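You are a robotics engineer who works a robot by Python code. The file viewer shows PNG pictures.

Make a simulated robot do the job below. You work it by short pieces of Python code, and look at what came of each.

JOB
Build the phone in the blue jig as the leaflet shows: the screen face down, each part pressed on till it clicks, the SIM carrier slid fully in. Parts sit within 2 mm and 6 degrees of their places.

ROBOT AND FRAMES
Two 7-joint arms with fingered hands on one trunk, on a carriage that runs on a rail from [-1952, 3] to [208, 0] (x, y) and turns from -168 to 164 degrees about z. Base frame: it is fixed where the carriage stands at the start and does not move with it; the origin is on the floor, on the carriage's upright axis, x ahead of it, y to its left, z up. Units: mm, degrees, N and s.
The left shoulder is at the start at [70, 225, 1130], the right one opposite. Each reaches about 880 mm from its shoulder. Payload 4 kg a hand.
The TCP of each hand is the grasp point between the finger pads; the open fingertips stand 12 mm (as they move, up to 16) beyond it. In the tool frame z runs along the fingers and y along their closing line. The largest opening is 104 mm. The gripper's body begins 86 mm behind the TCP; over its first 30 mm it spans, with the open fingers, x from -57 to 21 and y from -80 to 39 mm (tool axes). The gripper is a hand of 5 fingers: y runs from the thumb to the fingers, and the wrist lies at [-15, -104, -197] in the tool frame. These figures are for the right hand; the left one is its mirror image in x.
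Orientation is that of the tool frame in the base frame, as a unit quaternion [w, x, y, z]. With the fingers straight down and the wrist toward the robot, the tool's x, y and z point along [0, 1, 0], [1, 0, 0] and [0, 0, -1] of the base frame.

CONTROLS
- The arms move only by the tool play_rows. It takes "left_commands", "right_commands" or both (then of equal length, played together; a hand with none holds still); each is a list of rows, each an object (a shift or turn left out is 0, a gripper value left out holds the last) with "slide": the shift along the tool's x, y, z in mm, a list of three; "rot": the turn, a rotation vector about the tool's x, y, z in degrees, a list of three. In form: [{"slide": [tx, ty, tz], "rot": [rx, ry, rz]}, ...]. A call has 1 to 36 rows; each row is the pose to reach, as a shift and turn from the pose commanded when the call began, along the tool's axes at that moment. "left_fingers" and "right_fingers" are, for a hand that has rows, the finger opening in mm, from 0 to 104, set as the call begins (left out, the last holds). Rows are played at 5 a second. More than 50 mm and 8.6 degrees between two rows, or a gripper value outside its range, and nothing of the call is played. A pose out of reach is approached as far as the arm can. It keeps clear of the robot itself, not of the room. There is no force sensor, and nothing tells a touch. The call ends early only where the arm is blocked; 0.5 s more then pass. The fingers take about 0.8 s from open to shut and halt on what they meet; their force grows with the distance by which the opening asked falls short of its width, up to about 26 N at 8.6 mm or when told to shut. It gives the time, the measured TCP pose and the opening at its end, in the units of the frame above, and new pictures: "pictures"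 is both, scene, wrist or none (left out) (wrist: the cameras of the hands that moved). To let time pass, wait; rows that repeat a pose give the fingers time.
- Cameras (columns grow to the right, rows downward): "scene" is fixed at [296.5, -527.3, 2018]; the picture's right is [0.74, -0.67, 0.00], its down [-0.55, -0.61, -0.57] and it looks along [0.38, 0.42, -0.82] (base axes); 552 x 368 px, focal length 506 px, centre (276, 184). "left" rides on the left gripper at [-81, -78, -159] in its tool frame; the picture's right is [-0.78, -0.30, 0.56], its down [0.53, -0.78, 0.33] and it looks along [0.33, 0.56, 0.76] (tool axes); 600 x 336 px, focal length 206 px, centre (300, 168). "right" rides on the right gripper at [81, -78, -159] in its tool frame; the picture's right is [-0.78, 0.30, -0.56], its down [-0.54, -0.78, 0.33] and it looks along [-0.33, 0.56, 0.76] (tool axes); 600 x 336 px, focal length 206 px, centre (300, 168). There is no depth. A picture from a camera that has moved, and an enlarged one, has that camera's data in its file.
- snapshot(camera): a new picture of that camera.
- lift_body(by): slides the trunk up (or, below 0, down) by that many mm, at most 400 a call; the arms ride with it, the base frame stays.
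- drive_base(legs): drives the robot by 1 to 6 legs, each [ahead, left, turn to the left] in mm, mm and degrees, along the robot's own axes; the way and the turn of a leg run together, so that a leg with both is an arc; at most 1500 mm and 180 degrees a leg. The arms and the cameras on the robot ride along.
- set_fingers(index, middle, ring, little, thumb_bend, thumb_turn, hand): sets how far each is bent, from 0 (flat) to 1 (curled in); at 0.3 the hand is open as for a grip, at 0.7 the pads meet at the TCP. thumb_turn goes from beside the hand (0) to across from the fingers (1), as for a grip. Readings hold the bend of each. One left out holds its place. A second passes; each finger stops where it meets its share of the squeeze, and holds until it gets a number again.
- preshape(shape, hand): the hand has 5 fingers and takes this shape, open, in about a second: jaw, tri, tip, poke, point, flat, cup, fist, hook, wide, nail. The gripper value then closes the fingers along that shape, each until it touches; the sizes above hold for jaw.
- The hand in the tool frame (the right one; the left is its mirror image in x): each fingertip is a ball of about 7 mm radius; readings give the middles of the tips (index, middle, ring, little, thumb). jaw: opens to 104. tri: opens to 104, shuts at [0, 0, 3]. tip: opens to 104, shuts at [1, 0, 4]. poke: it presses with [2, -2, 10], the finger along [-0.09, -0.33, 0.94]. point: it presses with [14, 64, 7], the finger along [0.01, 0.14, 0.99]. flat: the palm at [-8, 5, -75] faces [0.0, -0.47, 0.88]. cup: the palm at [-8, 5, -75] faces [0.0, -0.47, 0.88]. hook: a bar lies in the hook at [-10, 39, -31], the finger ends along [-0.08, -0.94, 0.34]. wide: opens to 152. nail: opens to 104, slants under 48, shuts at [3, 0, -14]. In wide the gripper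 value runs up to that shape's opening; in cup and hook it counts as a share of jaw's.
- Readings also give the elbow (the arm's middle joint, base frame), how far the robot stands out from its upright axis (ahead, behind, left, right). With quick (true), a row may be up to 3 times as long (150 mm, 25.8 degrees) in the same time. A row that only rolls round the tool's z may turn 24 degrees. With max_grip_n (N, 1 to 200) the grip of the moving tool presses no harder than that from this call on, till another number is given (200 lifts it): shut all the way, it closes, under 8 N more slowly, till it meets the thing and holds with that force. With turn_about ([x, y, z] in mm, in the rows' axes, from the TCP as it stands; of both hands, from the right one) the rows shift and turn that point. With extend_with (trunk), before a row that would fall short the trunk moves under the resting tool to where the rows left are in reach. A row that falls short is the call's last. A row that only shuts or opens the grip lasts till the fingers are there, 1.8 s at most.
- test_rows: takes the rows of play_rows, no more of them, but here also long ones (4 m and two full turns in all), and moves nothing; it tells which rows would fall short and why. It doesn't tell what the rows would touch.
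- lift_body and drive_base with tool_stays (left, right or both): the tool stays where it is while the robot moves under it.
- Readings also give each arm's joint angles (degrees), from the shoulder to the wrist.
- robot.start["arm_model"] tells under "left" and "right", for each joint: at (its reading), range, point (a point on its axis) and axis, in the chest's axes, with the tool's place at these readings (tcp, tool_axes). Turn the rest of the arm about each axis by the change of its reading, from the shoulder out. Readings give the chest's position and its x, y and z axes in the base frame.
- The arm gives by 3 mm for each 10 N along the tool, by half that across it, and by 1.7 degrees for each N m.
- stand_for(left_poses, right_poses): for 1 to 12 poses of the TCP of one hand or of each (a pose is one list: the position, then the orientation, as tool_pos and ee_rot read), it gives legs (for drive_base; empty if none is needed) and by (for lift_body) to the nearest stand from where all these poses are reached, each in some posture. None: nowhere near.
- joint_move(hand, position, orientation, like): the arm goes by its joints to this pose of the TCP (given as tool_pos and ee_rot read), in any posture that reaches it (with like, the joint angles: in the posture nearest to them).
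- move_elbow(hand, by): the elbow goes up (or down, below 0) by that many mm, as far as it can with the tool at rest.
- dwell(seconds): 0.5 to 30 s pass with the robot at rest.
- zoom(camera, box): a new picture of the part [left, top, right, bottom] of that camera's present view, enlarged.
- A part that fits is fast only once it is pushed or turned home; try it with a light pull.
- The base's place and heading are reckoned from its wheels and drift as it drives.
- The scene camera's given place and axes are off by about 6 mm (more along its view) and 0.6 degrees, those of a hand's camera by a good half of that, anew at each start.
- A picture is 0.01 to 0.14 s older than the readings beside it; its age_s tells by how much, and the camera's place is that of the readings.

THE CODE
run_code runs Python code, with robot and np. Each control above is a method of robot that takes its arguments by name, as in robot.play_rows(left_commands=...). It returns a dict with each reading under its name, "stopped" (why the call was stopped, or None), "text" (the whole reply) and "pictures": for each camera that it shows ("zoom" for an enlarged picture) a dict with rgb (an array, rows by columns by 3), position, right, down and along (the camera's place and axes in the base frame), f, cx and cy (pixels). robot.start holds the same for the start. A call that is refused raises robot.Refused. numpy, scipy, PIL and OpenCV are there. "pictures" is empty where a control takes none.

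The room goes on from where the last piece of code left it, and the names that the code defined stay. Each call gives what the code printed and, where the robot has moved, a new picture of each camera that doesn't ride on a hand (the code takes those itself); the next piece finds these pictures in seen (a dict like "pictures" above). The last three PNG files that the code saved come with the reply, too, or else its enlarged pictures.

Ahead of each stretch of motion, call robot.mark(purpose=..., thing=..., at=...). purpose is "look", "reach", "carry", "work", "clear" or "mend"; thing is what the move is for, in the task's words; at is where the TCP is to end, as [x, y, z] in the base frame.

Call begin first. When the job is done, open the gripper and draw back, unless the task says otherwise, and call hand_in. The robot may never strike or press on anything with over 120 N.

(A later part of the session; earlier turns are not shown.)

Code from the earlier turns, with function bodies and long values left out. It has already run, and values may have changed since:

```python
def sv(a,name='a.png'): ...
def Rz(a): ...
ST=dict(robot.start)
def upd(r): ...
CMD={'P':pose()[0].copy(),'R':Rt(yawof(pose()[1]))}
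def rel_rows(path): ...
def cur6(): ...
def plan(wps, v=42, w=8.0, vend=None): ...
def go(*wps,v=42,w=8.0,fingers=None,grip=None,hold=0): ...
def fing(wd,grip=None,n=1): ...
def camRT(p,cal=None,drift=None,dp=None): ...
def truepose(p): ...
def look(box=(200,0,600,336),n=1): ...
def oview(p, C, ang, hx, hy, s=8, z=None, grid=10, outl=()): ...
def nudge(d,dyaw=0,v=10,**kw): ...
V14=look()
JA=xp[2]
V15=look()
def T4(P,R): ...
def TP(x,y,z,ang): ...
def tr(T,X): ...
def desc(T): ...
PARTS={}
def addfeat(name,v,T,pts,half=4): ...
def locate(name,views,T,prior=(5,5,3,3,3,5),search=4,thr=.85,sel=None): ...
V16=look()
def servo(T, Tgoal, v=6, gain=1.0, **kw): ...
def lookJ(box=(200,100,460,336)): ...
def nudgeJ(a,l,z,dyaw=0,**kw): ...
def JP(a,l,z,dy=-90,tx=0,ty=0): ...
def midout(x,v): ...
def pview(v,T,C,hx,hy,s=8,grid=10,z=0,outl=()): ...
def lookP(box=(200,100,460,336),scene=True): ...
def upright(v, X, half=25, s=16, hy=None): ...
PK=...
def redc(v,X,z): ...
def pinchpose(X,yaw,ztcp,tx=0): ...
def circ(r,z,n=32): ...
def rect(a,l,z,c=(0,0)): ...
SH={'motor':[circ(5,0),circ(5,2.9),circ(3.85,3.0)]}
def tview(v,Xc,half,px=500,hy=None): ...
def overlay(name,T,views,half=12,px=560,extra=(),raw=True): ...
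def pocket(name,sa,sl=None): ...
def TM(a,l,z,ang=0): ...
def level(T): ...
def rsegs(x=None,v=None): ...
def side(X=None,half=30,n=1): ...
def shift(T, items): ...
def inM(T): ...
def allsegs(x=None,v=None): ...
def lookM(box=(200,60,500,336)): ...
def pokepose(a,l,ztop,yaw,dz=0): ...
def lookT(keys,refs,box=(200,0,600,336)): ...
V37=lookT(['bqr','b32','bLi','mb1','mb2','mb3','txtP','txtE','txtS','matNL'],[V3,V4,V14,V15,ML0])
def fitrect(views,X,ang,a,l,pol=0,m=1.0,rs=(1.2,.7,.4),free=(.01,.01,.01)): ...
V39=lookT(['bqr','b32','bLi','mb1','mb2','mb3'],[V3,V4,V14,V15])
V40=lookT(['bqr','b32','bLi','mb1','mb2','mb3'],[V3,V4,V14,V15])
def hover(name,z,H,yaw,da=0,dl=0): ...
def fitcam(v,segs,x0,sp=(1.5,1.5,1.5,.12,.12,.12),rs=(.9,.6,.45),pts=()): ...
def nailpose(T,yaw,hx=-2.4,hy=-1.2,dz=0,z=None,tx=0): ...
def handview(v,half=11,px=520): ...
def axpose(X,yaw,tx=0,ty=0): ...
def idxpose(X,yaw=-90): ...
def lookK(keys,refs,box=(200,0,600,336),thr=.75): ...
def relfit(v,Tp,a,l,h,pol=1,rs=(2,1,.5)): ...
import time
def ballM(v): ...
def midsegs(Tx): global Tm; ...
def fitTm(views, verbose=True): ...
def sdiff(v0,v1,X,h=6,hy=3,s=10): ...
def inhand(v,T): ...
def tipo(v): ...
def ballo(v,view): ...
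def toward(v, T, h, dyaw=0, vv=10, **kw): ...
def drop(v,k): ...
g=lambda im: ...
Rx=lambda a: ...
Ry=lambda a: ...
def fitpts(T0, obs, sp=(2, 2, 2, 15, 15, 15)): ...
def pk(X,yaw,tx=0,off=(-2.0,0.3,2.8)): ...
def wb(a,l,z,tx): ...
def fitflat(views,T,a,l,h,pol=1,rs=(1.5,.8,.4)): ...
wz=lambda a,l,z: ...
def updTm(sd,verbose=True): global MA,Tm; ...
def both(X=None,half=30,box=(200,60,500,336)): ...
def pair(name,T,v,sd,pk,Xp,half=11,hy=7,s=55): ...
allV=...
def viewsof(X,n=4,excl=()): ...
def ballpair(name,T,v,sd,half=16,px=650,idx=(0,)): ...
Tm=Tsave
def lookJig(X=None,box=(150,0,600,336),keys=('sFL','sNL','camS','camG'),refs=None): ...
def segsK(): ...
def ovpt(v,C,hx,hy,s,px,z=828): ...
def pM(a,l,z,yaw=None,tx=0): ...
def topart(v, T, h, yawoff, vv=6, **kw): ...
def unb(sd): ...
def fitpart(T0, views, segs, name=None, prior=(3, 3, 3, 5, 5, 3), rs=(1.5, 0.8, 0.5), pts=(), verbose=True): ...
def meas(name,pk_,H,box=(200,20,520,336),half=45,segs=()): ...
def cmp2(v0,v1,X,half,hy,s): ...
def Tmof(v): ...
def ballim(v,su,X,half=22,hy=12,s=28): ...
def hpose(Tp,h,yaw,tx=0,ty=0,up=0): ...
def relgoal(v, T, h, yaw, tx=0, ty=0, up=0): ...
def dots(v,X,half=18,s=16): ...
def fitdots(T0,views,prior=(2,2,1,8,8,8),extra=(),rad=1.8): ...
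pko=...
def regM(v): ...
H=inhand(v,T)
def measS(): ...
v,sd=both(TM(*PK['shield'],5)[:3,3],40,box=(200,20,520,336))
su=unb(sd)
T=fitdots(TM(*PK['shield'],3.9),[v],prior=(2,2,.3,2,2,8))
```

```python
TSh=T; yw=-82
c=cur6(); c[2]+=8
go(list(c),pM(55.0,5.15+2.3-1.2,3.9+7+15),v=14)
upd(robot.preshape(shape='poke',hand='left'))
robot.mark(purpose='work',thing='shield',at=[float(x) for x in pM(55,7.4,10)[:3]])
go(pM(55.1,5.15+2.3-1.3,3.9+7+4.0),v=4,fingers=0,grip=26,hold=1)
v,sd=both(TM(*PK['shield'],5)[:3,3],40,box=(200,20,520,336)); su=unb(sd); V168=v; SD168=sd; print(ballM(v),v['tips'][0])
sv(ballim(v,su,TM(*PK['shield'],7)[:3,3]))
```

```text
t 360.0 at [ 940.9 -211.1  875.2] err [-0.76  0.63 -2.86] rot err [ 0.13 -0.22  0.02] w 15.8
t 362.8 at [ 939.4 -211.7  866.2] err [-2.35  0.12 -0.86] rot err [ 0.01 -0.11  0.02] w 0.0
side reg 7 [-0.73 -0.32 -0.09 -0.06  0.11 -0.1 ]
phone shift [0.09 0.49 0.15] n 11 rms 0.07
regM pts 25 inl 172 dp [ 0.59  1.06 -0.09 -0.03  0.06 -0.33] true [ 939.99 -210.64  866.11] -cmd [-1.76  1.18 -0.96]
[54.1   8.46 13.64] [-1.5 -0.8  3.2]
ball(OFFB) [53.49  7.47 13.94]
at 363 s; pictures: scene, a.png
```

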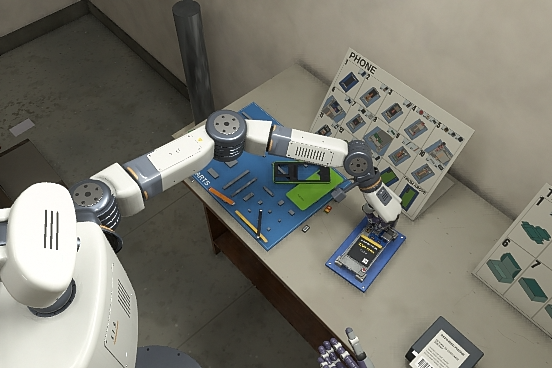

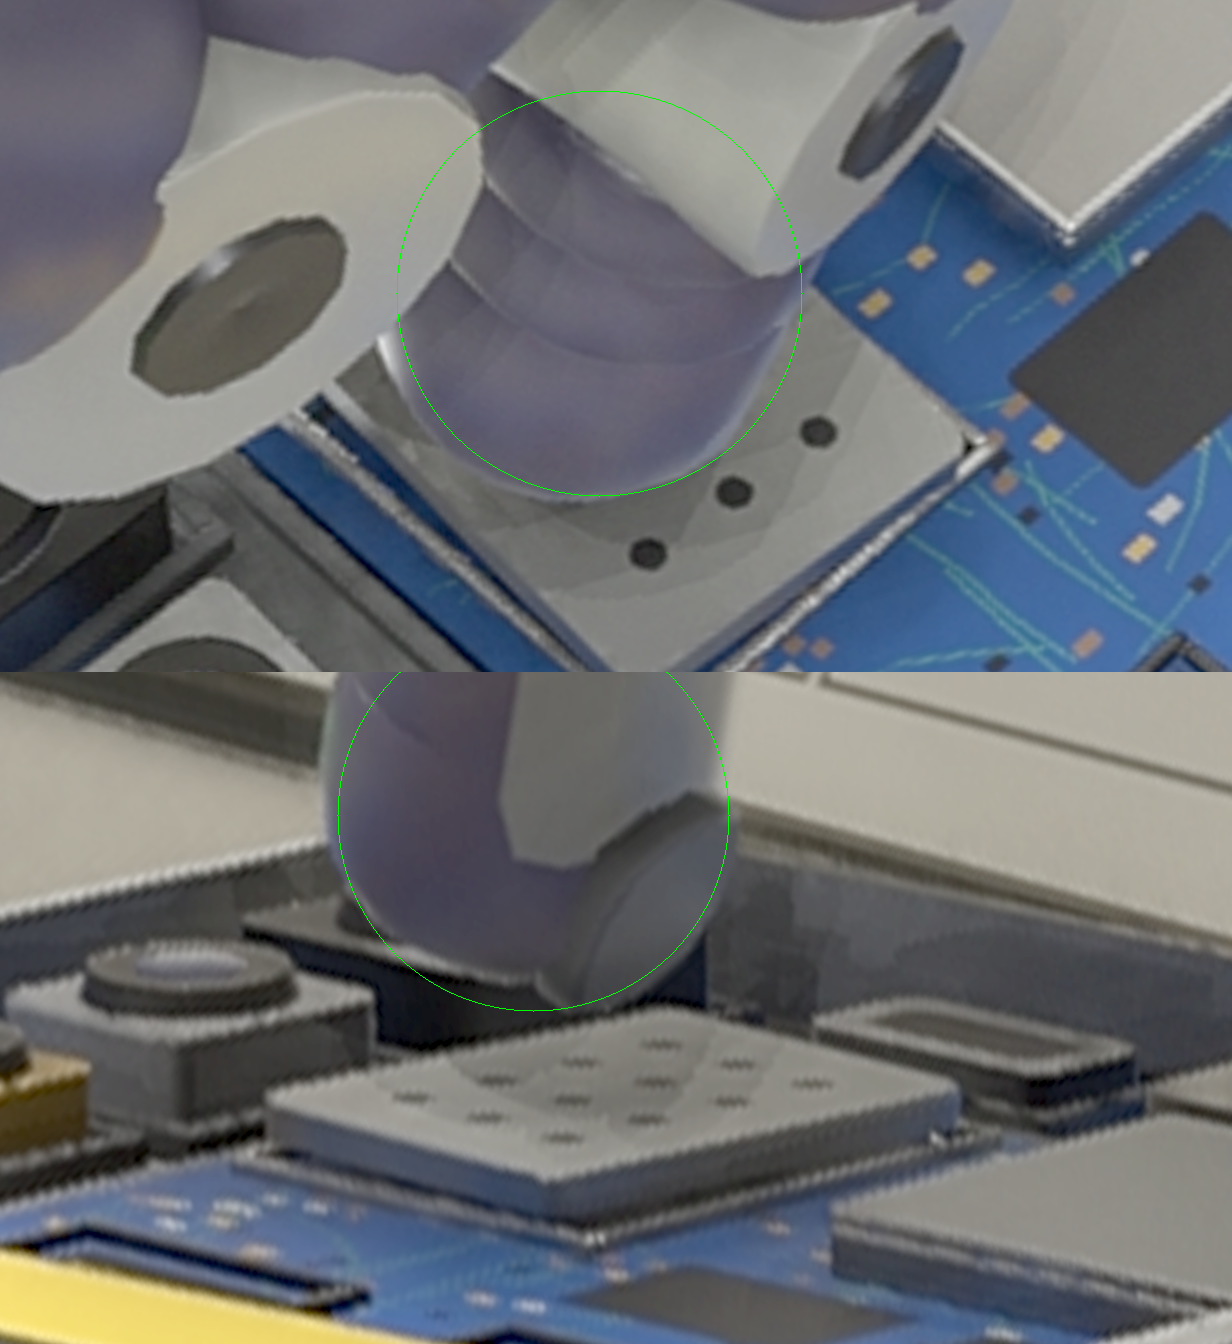

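```python
c=cur6(); d=Rz(JA)@np.array([1.3,0.3,0])
go(list(c+np.r_[d[0],d[1],-1.5,0,0,0]),list(c+np.r_[d[0],d[1],-9.5,0,0,0]),v=3.5,hold=1)
v,sd=both(TM(*PK['shield'],5)[:3,3],40,box=(200,20,520,336)); su=unb(sd); V169=v; print(ballM(v),v['tips'][0])
for p in[(-9,7,0),(-9,-7,0),(9,-7,0)]: print(p,sdiff(SD168,sd,tr(TSh,np.array(p,float)),2,1))
sv(ballim(v,su,TM(*PK['shield'],7)[:3,3]))
```

```text
t 364.0 at [ 941.3 -211.2  863. ] err [-1.7   0.14  5.44] rot err [-0.21 -0.24  0.02] w 0.0
side reg 7 [-1.4  -0.13  0.35 -0.07  0.06 -0.11]
phone shift [0.19 0.57 0.07] n 11 rms 0.07
regM pts 26 inl 178 dp [ 1.35  0.24 -1.65 -0.07  0.06 -0.34] true [ 942.65 -210.96  861.35] -cmd [-0.35  0.38  3.79]
[55.    8.77 10.07] [-3.1 -1.8  2. ]
(-9, 7, 0) [0.52 1.33 0.86]
(-9, -7, 0) [-0.16  1.12  0.76]
(9, -7, 0) [-0.38  1.06  0.87]
ball(OFFB) [55.98  6.75  9.18]
at 364 s; pictures: scene, a.png
```

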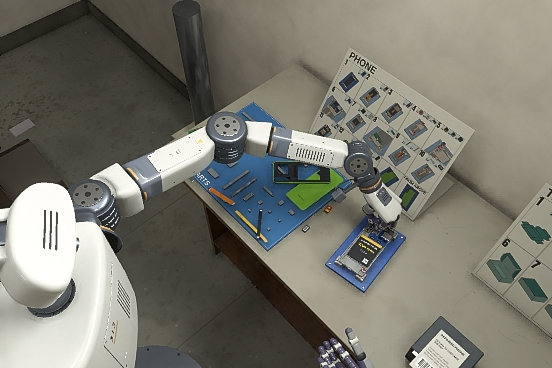

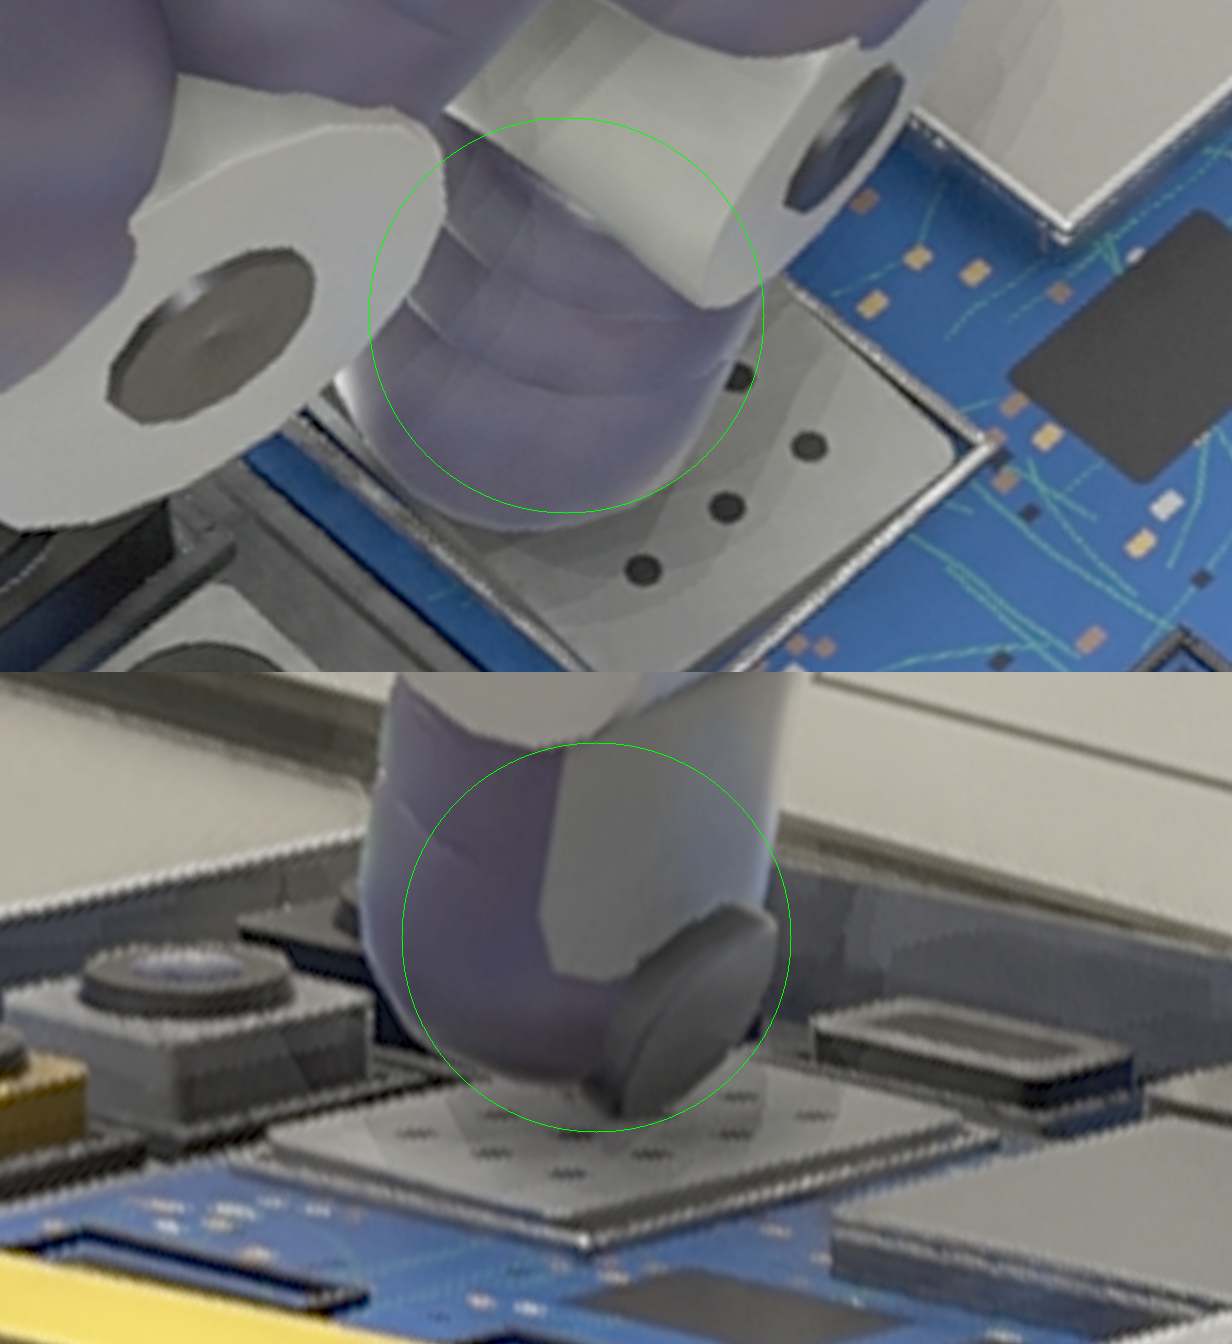

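```python
robot.mark(purpose='clear',thing='shield',at=[float(x) for x in pM(55,7.4,38)[:3]])
go(pM(55,7.4,38),v=13)
v,sd=both(TM(*PK['shield'],5)[:3,3],40,box=(200,20,520,336)); su=unb(sd); V170=v; SD170=sd
for p in[(-6,4,0),(-6,-4,0),(6,-4,0),(6,4,0)]: print(p,sdiff(SD168,sd,tr(TSh,np.array(p,float)),2.5,0.6))
T=fitdots(TM(54.9,5.2,2.7,-4),[v],prior=(2,2,.3,2,2,8)); print(inM(T))
sv(pair('shield',T,v,su,pko(PK['shield'],20.7,16.7,2.3),TM(*PK['shield'],6)[:3,3],28,15,23))
ks=viewsof([805,410,822],9); print(ks,[camRT(allV[k])[1].round() for k in ks])
sv(g(np.vstack([np.hstack([tview(allV[k],np.array([805,410,822.]),42,480)['rgb'] for k in ks[i:i+3]]) for i in(0,3)])),'b1.png')
```

```text
t 365.3 at [ 939.4 -208.6  889.8] err [-2.25  1.84 -0.36] rot err [ 0.24 -0.1  -0.09] w 0.0
side reg 7 [-0.69 -0.33 -0.08 -0.05  0.1  -0.1 ]
phone shift [0.13 0.51 0.15] n 15 rms 0.05
regM pts 27 inl 192 dp [ 0.63 -0.06 -1.05 -0.19  0.2  -0.17] true [ 940.03 -208.66  888.75] -cmd [-1.62  1.77 -1.41]
(-6, 4, 0) [0.28 1.1  0.81]
(-6, -4, 0) [0.2  1.04 0.8 ]
(6, -4, 0) [0.03 1.08 0.83]
(6, 4, 0) [0.04 1.08 0.76]
dots 12 rms 0.01 [ 940.05 -213.31  851.98    4.75    0.16   -0.03]
[55.23  4.99  2.71 -3.84  0.05  0.02]
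['V15', 'V14', 'V16', 'V39', 'V40', 'V37', 'V38', 'V10', 'ML0'] [array([846., 397., 996.]), array([ 845.,  402., 1015.]), array([ 846.,  399., 1018.]), array([762., 412., 983.]), array([ 762.,  413., 1000.]), array([ 742.,  419., 1001.]), array([ 762.,  412., 1024.]), array([ 996.,  147., 1015.]), array([ 504.,  158., 1272.])]
at 365 s; pictures: scene, a.png, b1.png
```

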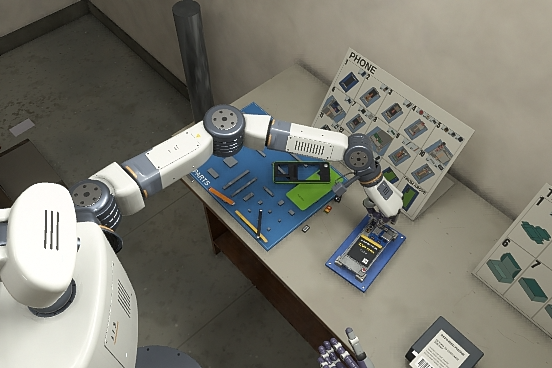

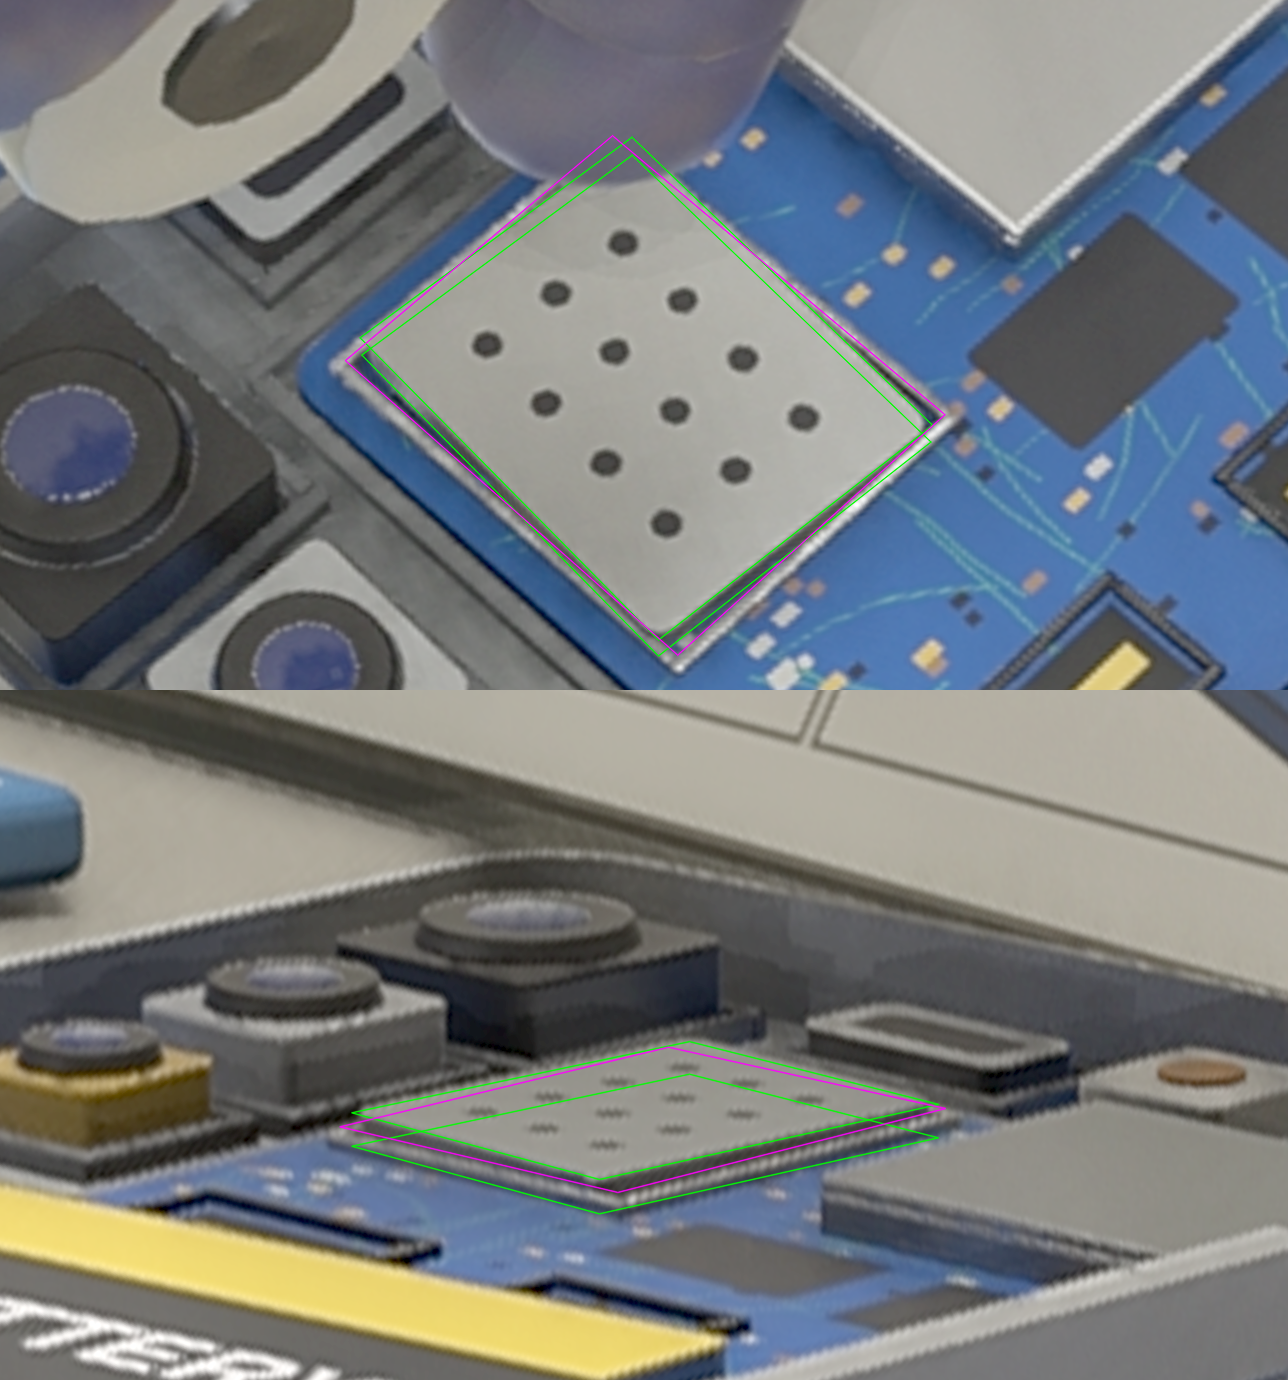

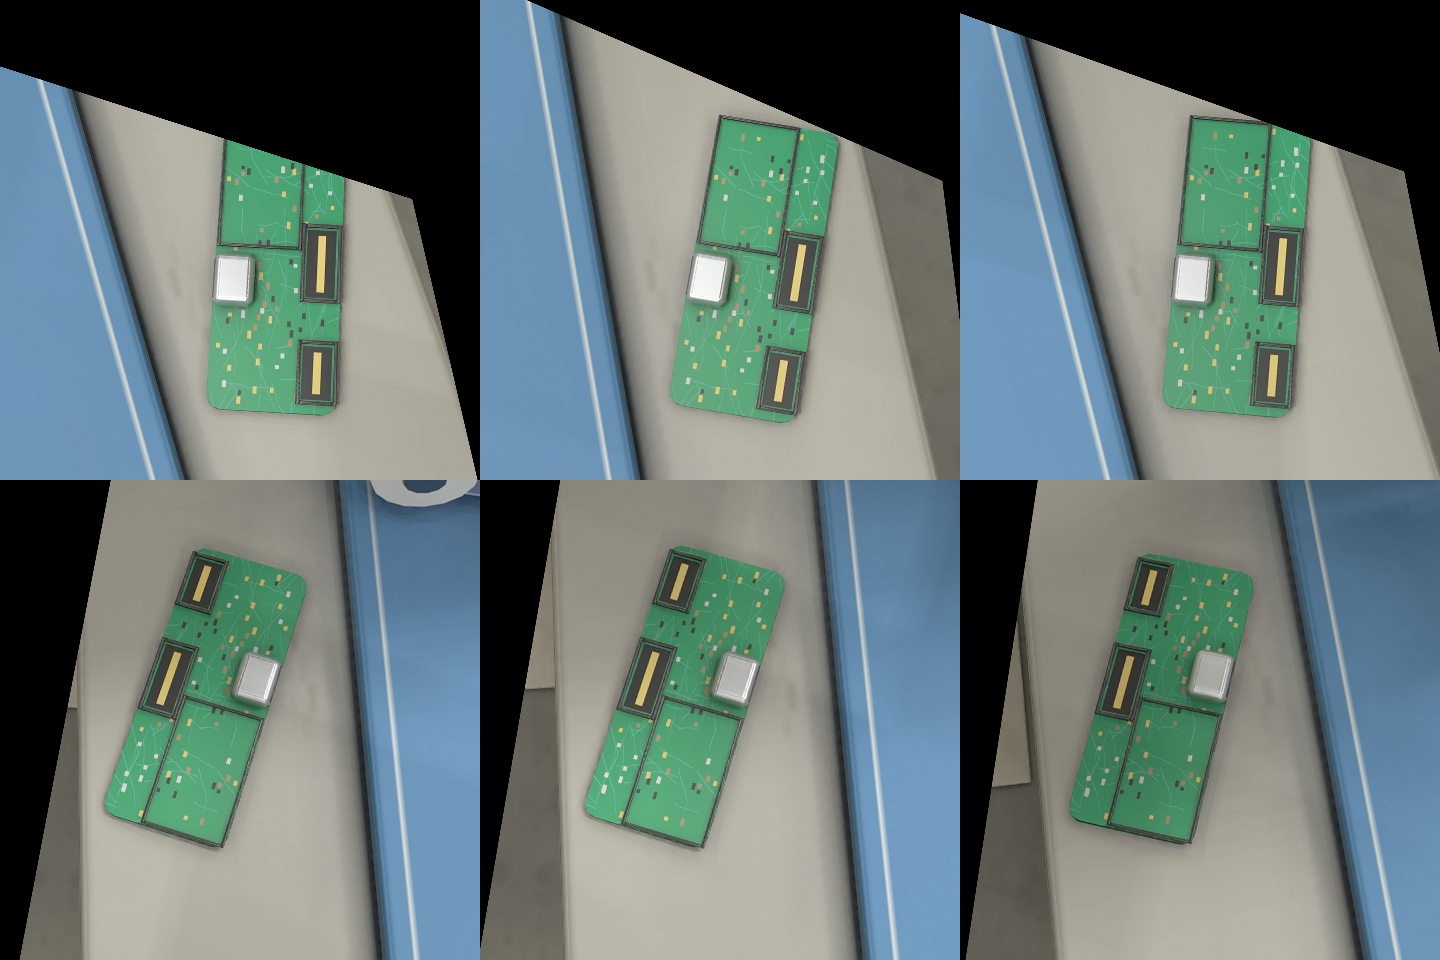

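```python
BS=np.linalg.inv(Tm)@T
im=[g(oview(v_,[805,410,821.5],72,22,36,10,grid=5)) for v_ in(V39,V14)]
sv(np.vstack(im),'b1.png')
for v_ in(V39,V40,V14,V16):
    x=fitrect([v_],[805,410,821.5],72,22,52,0,m=3,rs=(2,1,.5),free=(1,1,.01))
print(SH['motor'][-1][:,2].mean())
```

```text
fit [805.38 409.61  69.38  22.21  50.14 821.5 ] n 62 inl 0.84 mad 0.05
fit [805.52 410.02  69.43  21.66  50.76 821.5 ] n 61 inl 0.80 mad 0.04
fit [805.61 409.8   71.07  21.37  49.7  821.5 ] n 63 inl 0.84 mad 0.12
fit [804.12 409.6   70.48  22.65  52.   821.5 ] n 56 inl 0.70 mad 0.18
2.6
at 365 s; pictures: b1.png
```

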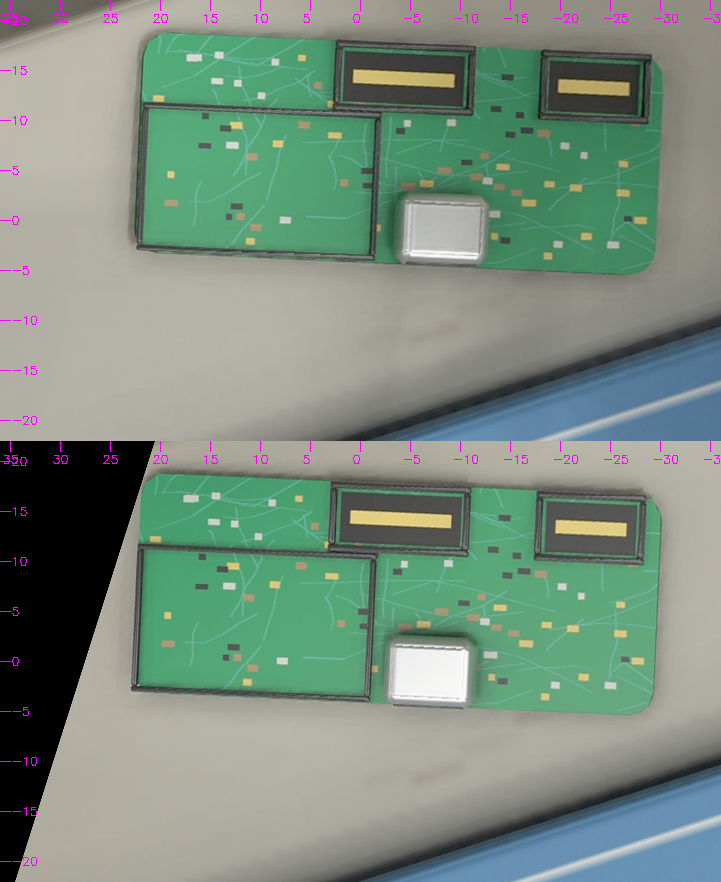

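```python
x=fitrect([V39,V40,V37],[810.8,415.2,821.5],70.1,22,52,0,m=3.5,rs=(1,.6,.4),free=(1,1,.01))
TU=TP(x[0],x[1],821.5,x[2])
PARTS['sub']=[]; addfeat('sub',V39,TU,[(7,18),(7,11),(-1,18),(-1,11),(-6,17),(-6,9),(1,-1),(-1,-7),(1,-12),(-2,-14),(-6,-14),(-6,-20),(-1,-21),(7,-11)],3.2)
TU2=locate('sub',[V39,V40,V37,V14,V16,V15],TU)
SH['sub']=[rect(22,52,0),rect(22,52,-1.2)]
im=[g(oview(V39,TU[:3,3],desc(TU)[3],14,30,20,grid=5)),g(oview(V39,TU[:3,3]+[0,0,1.1],desc(TU)[3],14,30,20,grid=5))]
sv(np.vstack(im),'b1.png')
ks=viewsof(TM(-67,4,1)[:3,3],12); print(ks)
ims=[]
for k in('V28',)+tuple(ks[:2]):
    v_=allV[k]; T_=Tmof(v_); print(k,camRT(v_)[1],inM(T_))
    ims.append(g(oview(v_,tr(T_,[-67,0,1.2]),desc(T_)[3],18,40,12,grid=5)))
sv(np.vstack(ims),'b2.png')
```

```text
fit [810.79 415.26  69.42  22.12  52.14 821.5 ] n 283 inl 0.89 mad 0.10
sub n [14, 14, 14, 14, 14, 11] rms 0.19 mm [810.66 415.37 822.26  69.44   0.09  -0.28] sd [0.01 0.01 0.06 0.46 0.28 0.05]
['V48', 'V87', 'V83', 'V86', 'V85', 'V84', 'V41', 'V60', 'V63', 'V105', 'V104', 'V103']
V28 [ 793.46 -149.95 1004.22] [ 0.76 -0.52  0.   -0.25 -0.    0.  ]
V48 [591.04 -75.5  811.57] [ 0.  0.  0.  0.  0. -0.]
V87 [ 868.62 -158.87 1002.54] [ 0.42 -0.82  0.   -0.19  0.    0.  ]
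at 365 s; pictures: b1.png, b2.png
```

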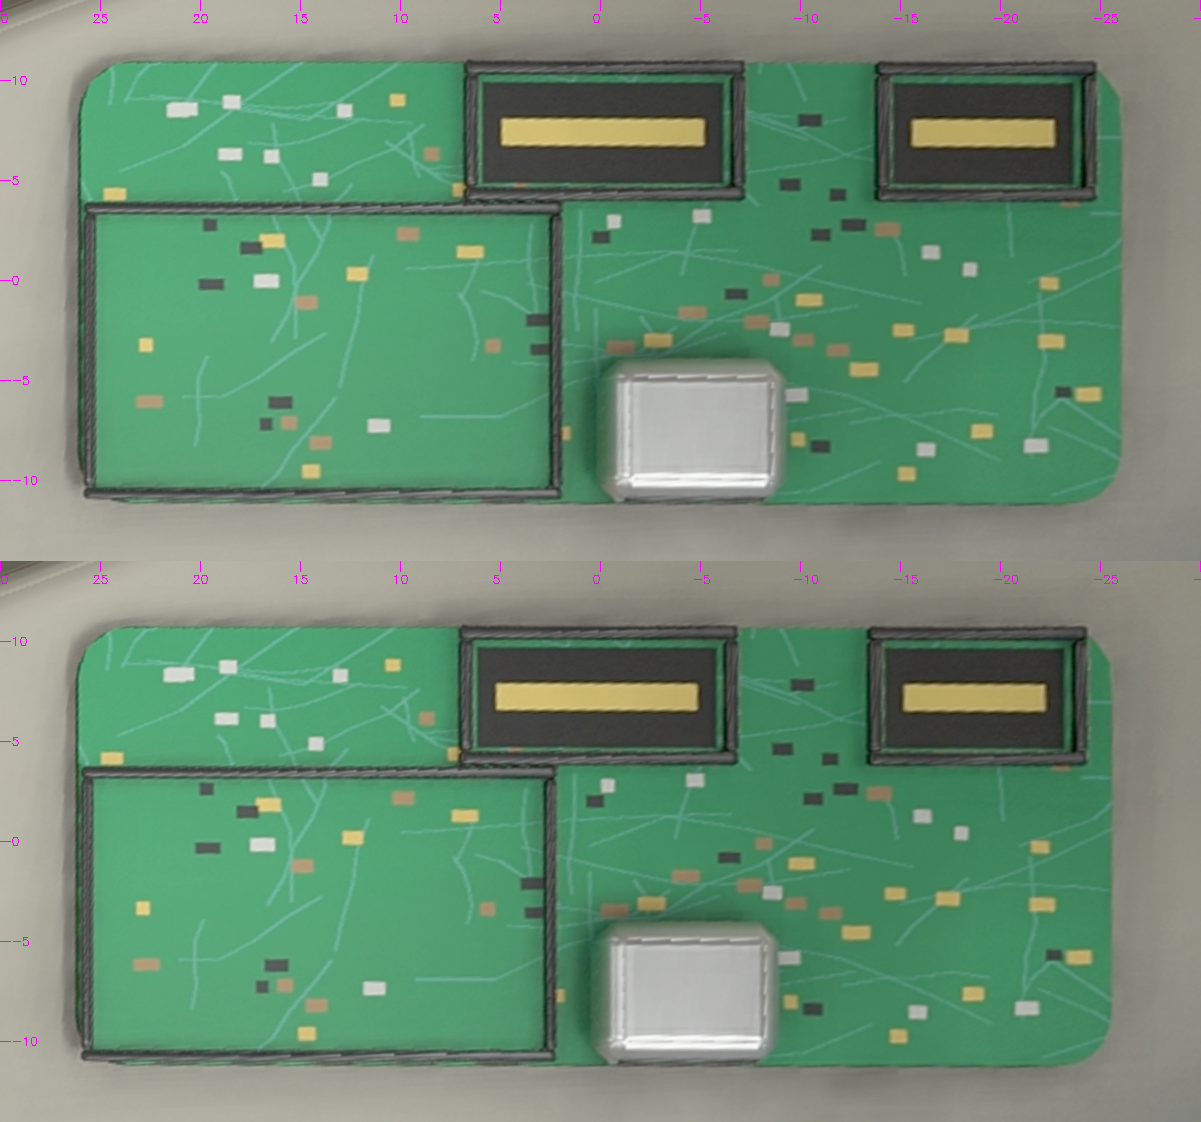

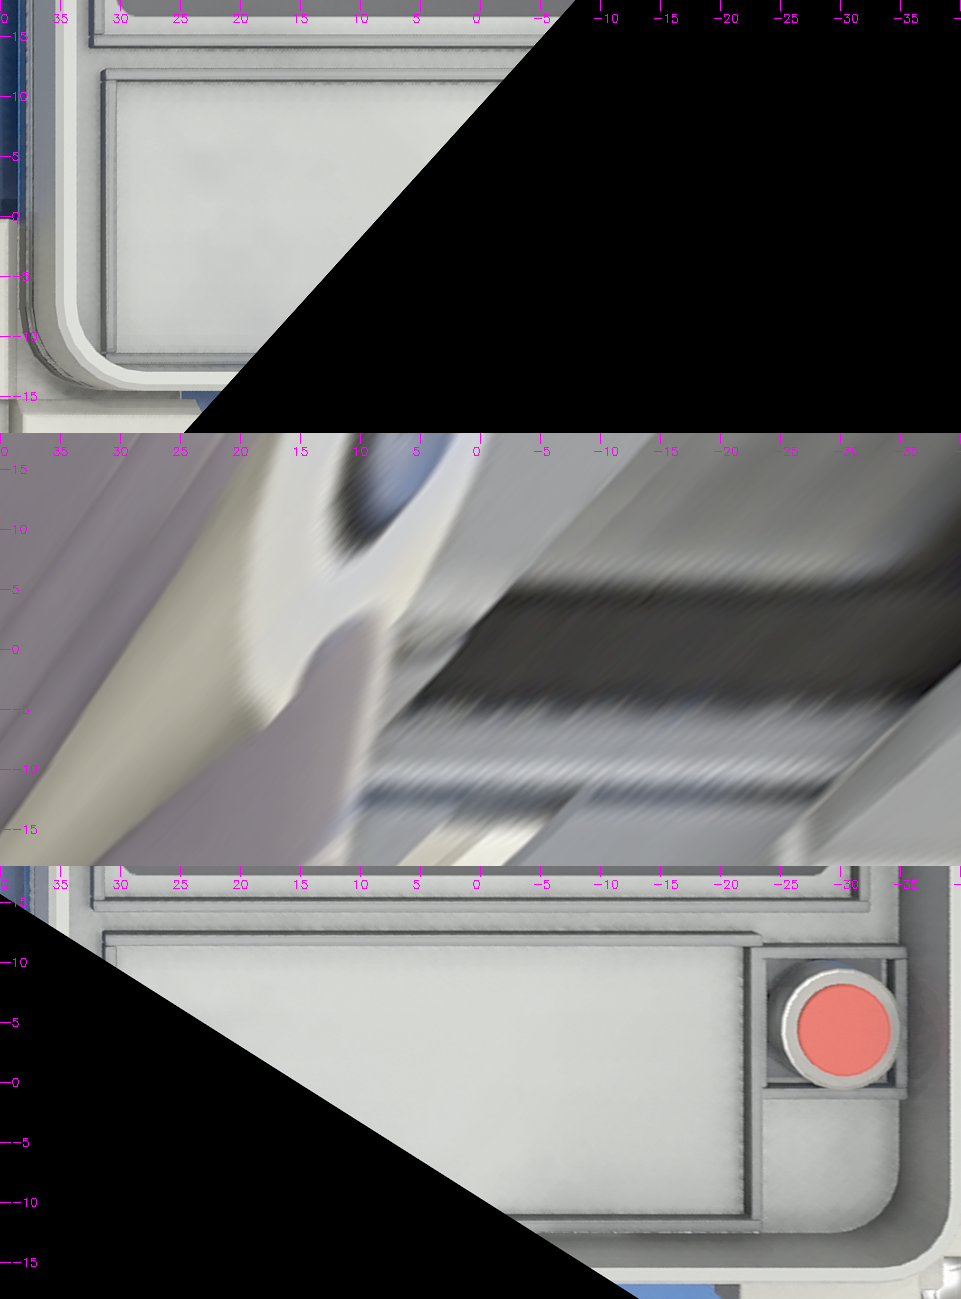

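```python
PK['sub']=(-67.0,3.95)
hU=(-0.3,-0.2,-8.7)
wps=[[925,-130,905,-72],[840,280,885,-32],hpose(TU,hU,-20.6,up=22)]
t_=robot.test_rows(left_commands=rel_rows(plan(wps+[hpose(TU,hU,-20.6)],45,8)))['text']; print(t_)
if t_.startswith('every'):
    robot.mark(purpose='reach',thing='sub board',at=[float(x) for x in hpose(TU,hU,-20.6)[:3]])
    upd(robot.preshape(shape='nail',hand='left'))
    go(*wps,v=45,fingers=51,grip=10)
    time.sleep(1); v=look((200,20,520,336)); V171=v; print(v['w'],v['tips'][[0,1,4]],ST['left_joint angles'])
    T=locate('sub',[v],TU,prior=(5,5,3,.5,.5,5)); print(inhand(v,T)[:3,3])
    sv(g(overlay('sub',T,[v],55,1000,raw=False)))
```

```text
every row is in reach
left fingertips at the last pose, as now bent (base frame): [[810.0, 414.0, 810.0], [809.0, 425.0, 860.0], [812.0, 442.0, 868.0], [814.0, 454.0, 874.0], [805.0, 412.0, 854.0]]
t 369.9 at [807.9 415.2 835.5] err [-3.18 -0.27  0.7 ] rot err [0.09 0.07 0.24] w 50.4
50.4 [[ -1.1  32.7 -11.7]
 [  8.6  -4.2 -47.2]
 [ -0.2 -32.8 -12.1]] [100.6, 127.6, -109.6, 95.4, 94.9, -44.2, -20.9]
sub n [13] rms 0.01 mm [809.99 414.63 821.06  69.51  -0.08  -0.01] sd [0.28 0.15 0.49 0.39 0.37 0.19]
[ 0.17  2.18 14.44]
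at 370 s; pictures: scene, a.png
```

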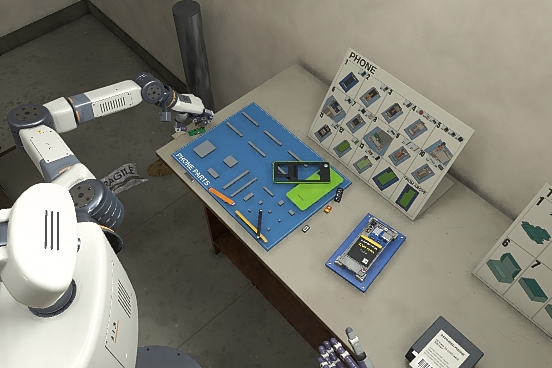

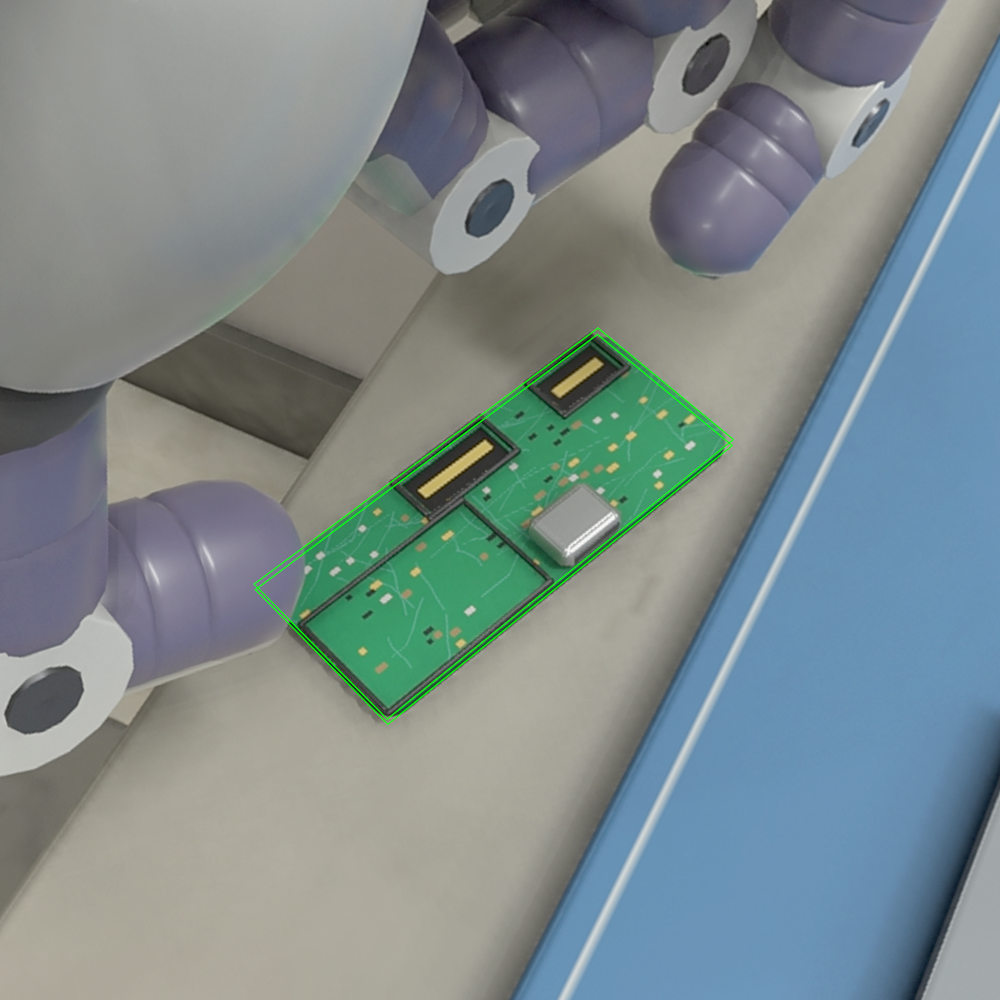

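```python
go(relgoal(v,T,(-0.6,0.0,0),-20.5,up=3),relgoal(v,T,(-0.6,0.0,-4.0),-20.5),v=7)
time.sleep(1); v=look((200,20,520,336)); V172=v; print(v['w'],v['tips'][[0,4]])
T=locate('sub',[v],T,prior=(5,5,3,.5,.5,5)); print(inhand(v,T)[:3,3])
sv(g(overlay('sub',T,[v],50,1000,raw=False)))
```

```text
t 370.9 at [811.7 416.1 816.8] err [-1.68  0.64  0.44] rot err [ 0.35  0.1  -0.02] w 50.4
50.4 [[ -1.1  32.7 -11.7]
 [ -0.2 -32.8 -12.1]]
sub n [13] rms 0.01 mm [811.27 415.32 821.5   69.32  -0.09  -0.02] sd [0.28 0.15 0.45 0.37 0.35 0.2 ]
[-0.86 -0.15 -4.71]
at 371 s; pictures: scene, a.png
```

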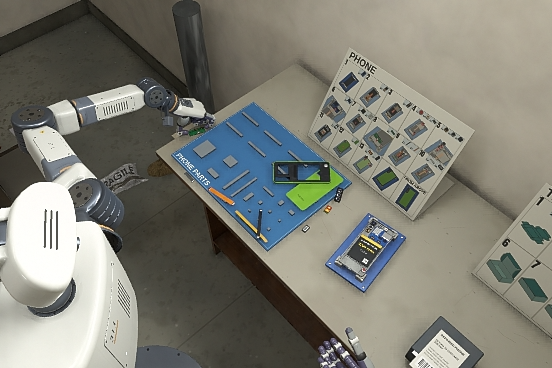

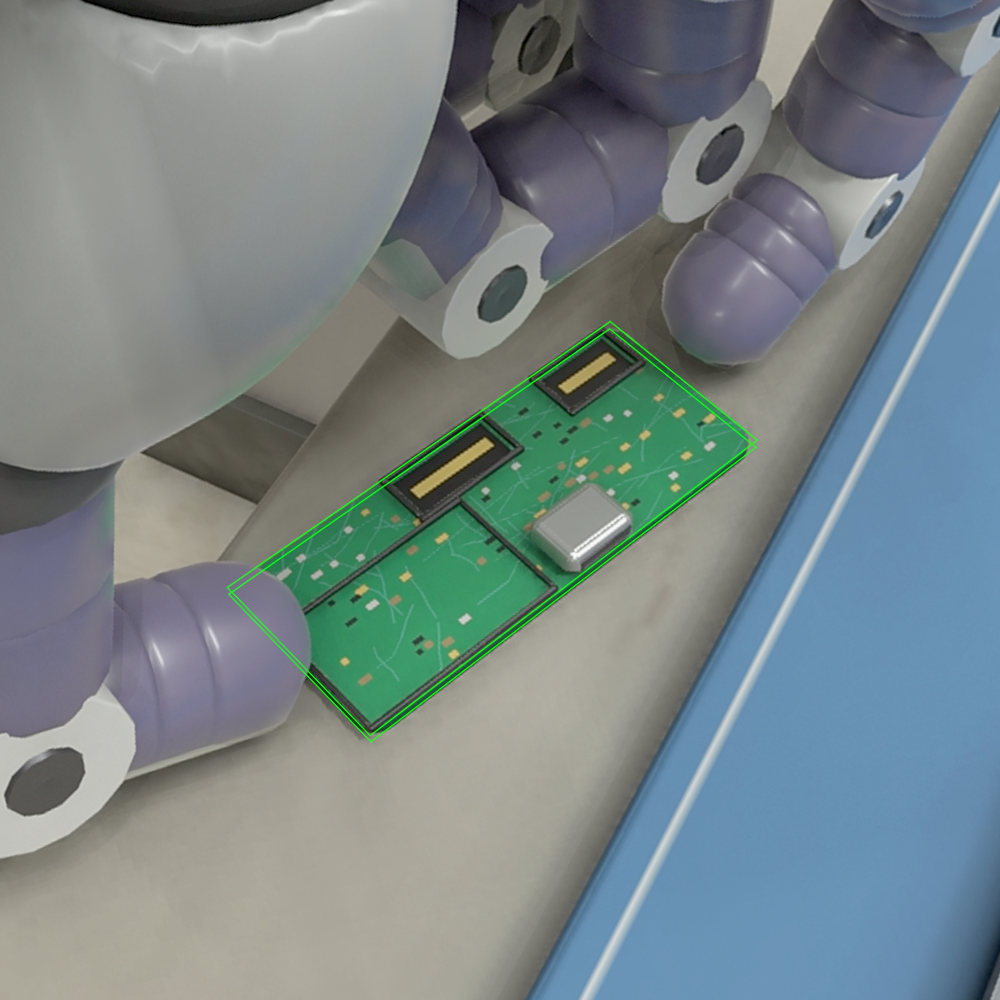

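```python
nudge(np.array([0,0,-4.2]),v=3)
fing(0,10,n=2)
time.sleep(1); v=look((200,20,520,336)); V173=v
T=locate('sub',[v],T,prior=(5,5,3,3,3,5)); H0=inhand(v,T); print(H0[:3,3])
sv(g(overlay('sub',T,[v],50,1000,raw=False)))
```

```text
t 371.7 at [811.4 416.2 815.6] err [-1.98  0.74  3.44] rot err [ 0.26 -0.38  0.04] w 50.2
w 44.4 [[-1.0, 30.2, -13.8], [8.1, -4.1, -49.6], [25.1, -6.5, -57.7], [35.6, -8.8, -63.9], [-0.7, -30.8, -14.6]] [-1.08 -0.76  1.04]
sub n [11] rms 0.01 mm [812.46 413.84 820.69  69.33  -0.27  -0.05] sd [0.44 0.23 0.68 0.6  0.58 0.28]
[-0.69  0.45 -7.49]
at 373 s; pictures: scene, a.png
```

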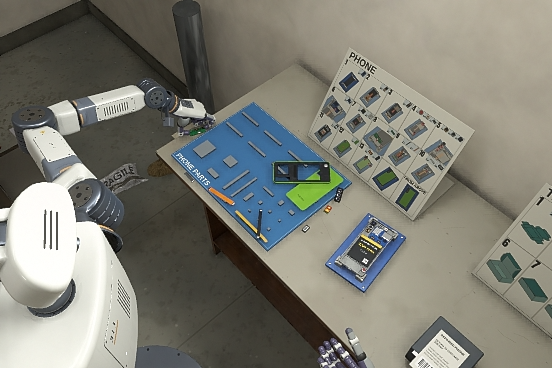

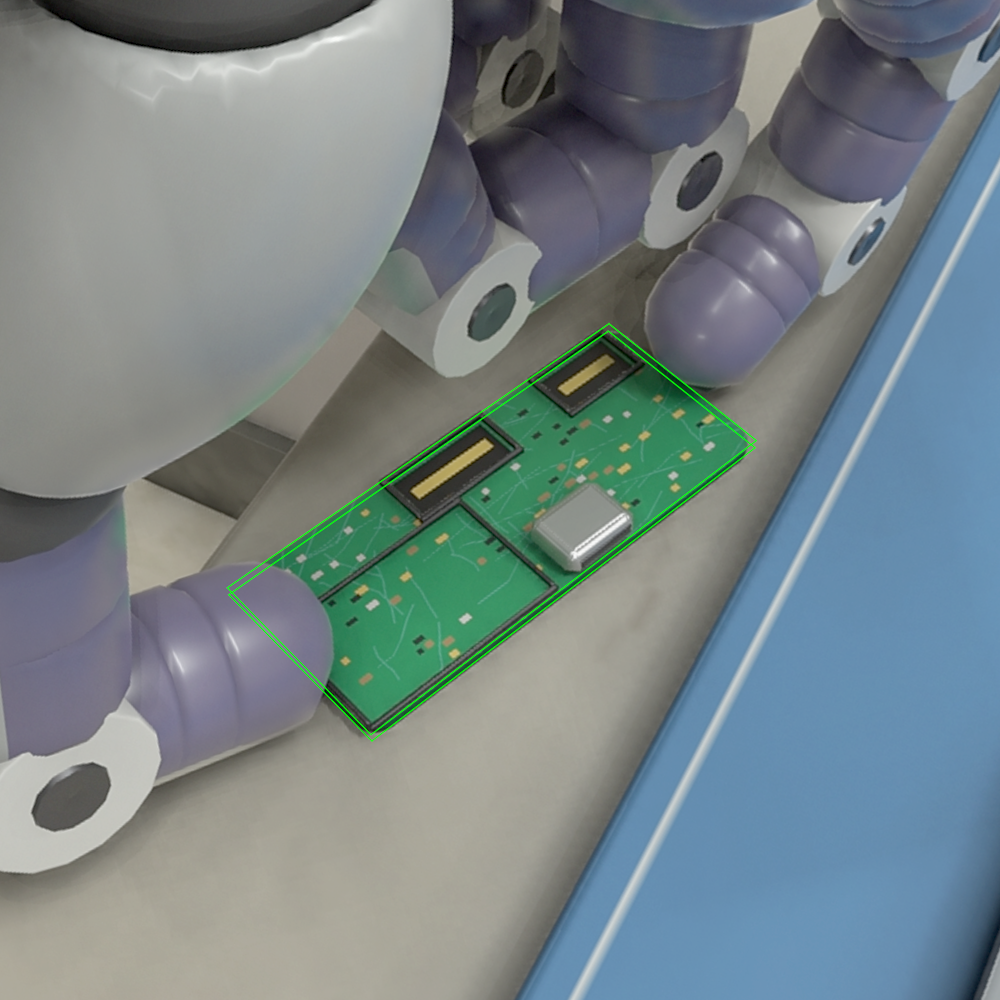

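```python
robot.mark(purpose='carry',thing='sub board',at=[float(x) for x in TM(*PK['sub'],0)[:3,3]])
nudge(np.array([0,0,14.]),v=5)
time.sleep(1); v=look((200,20,520,336)); V174=v; print(v['w'],v['tips'][[0,4]])
T=locate('sub',[v],T4(*truepose(v))@H0,prior=(3,3,3,5,5,5)); H=inhand(v,T); print(H[:3,3])
sv(g(overlay('sub',T,[v],50,1000,raw=False)))
```

```text
t 374.0 at [811.2 416.1 827.3] err [-2.18  0.64  1.14] rot err [0.25 0.04 0.04] w 45.7
45.7 [[ -2.1  30.1 -12.2]
 [ -2.8 -30.1 -13.7]]
sub n [11] rms 0.02 mm [811.59 414.26 834.3   69.37  -0.23   0.5 ] sd [0.45 0.23 0.69 0.61 0.58 0.28]
[-1.56  0.99 -7.01]
at 374 s; pictures: scene, a.png
```

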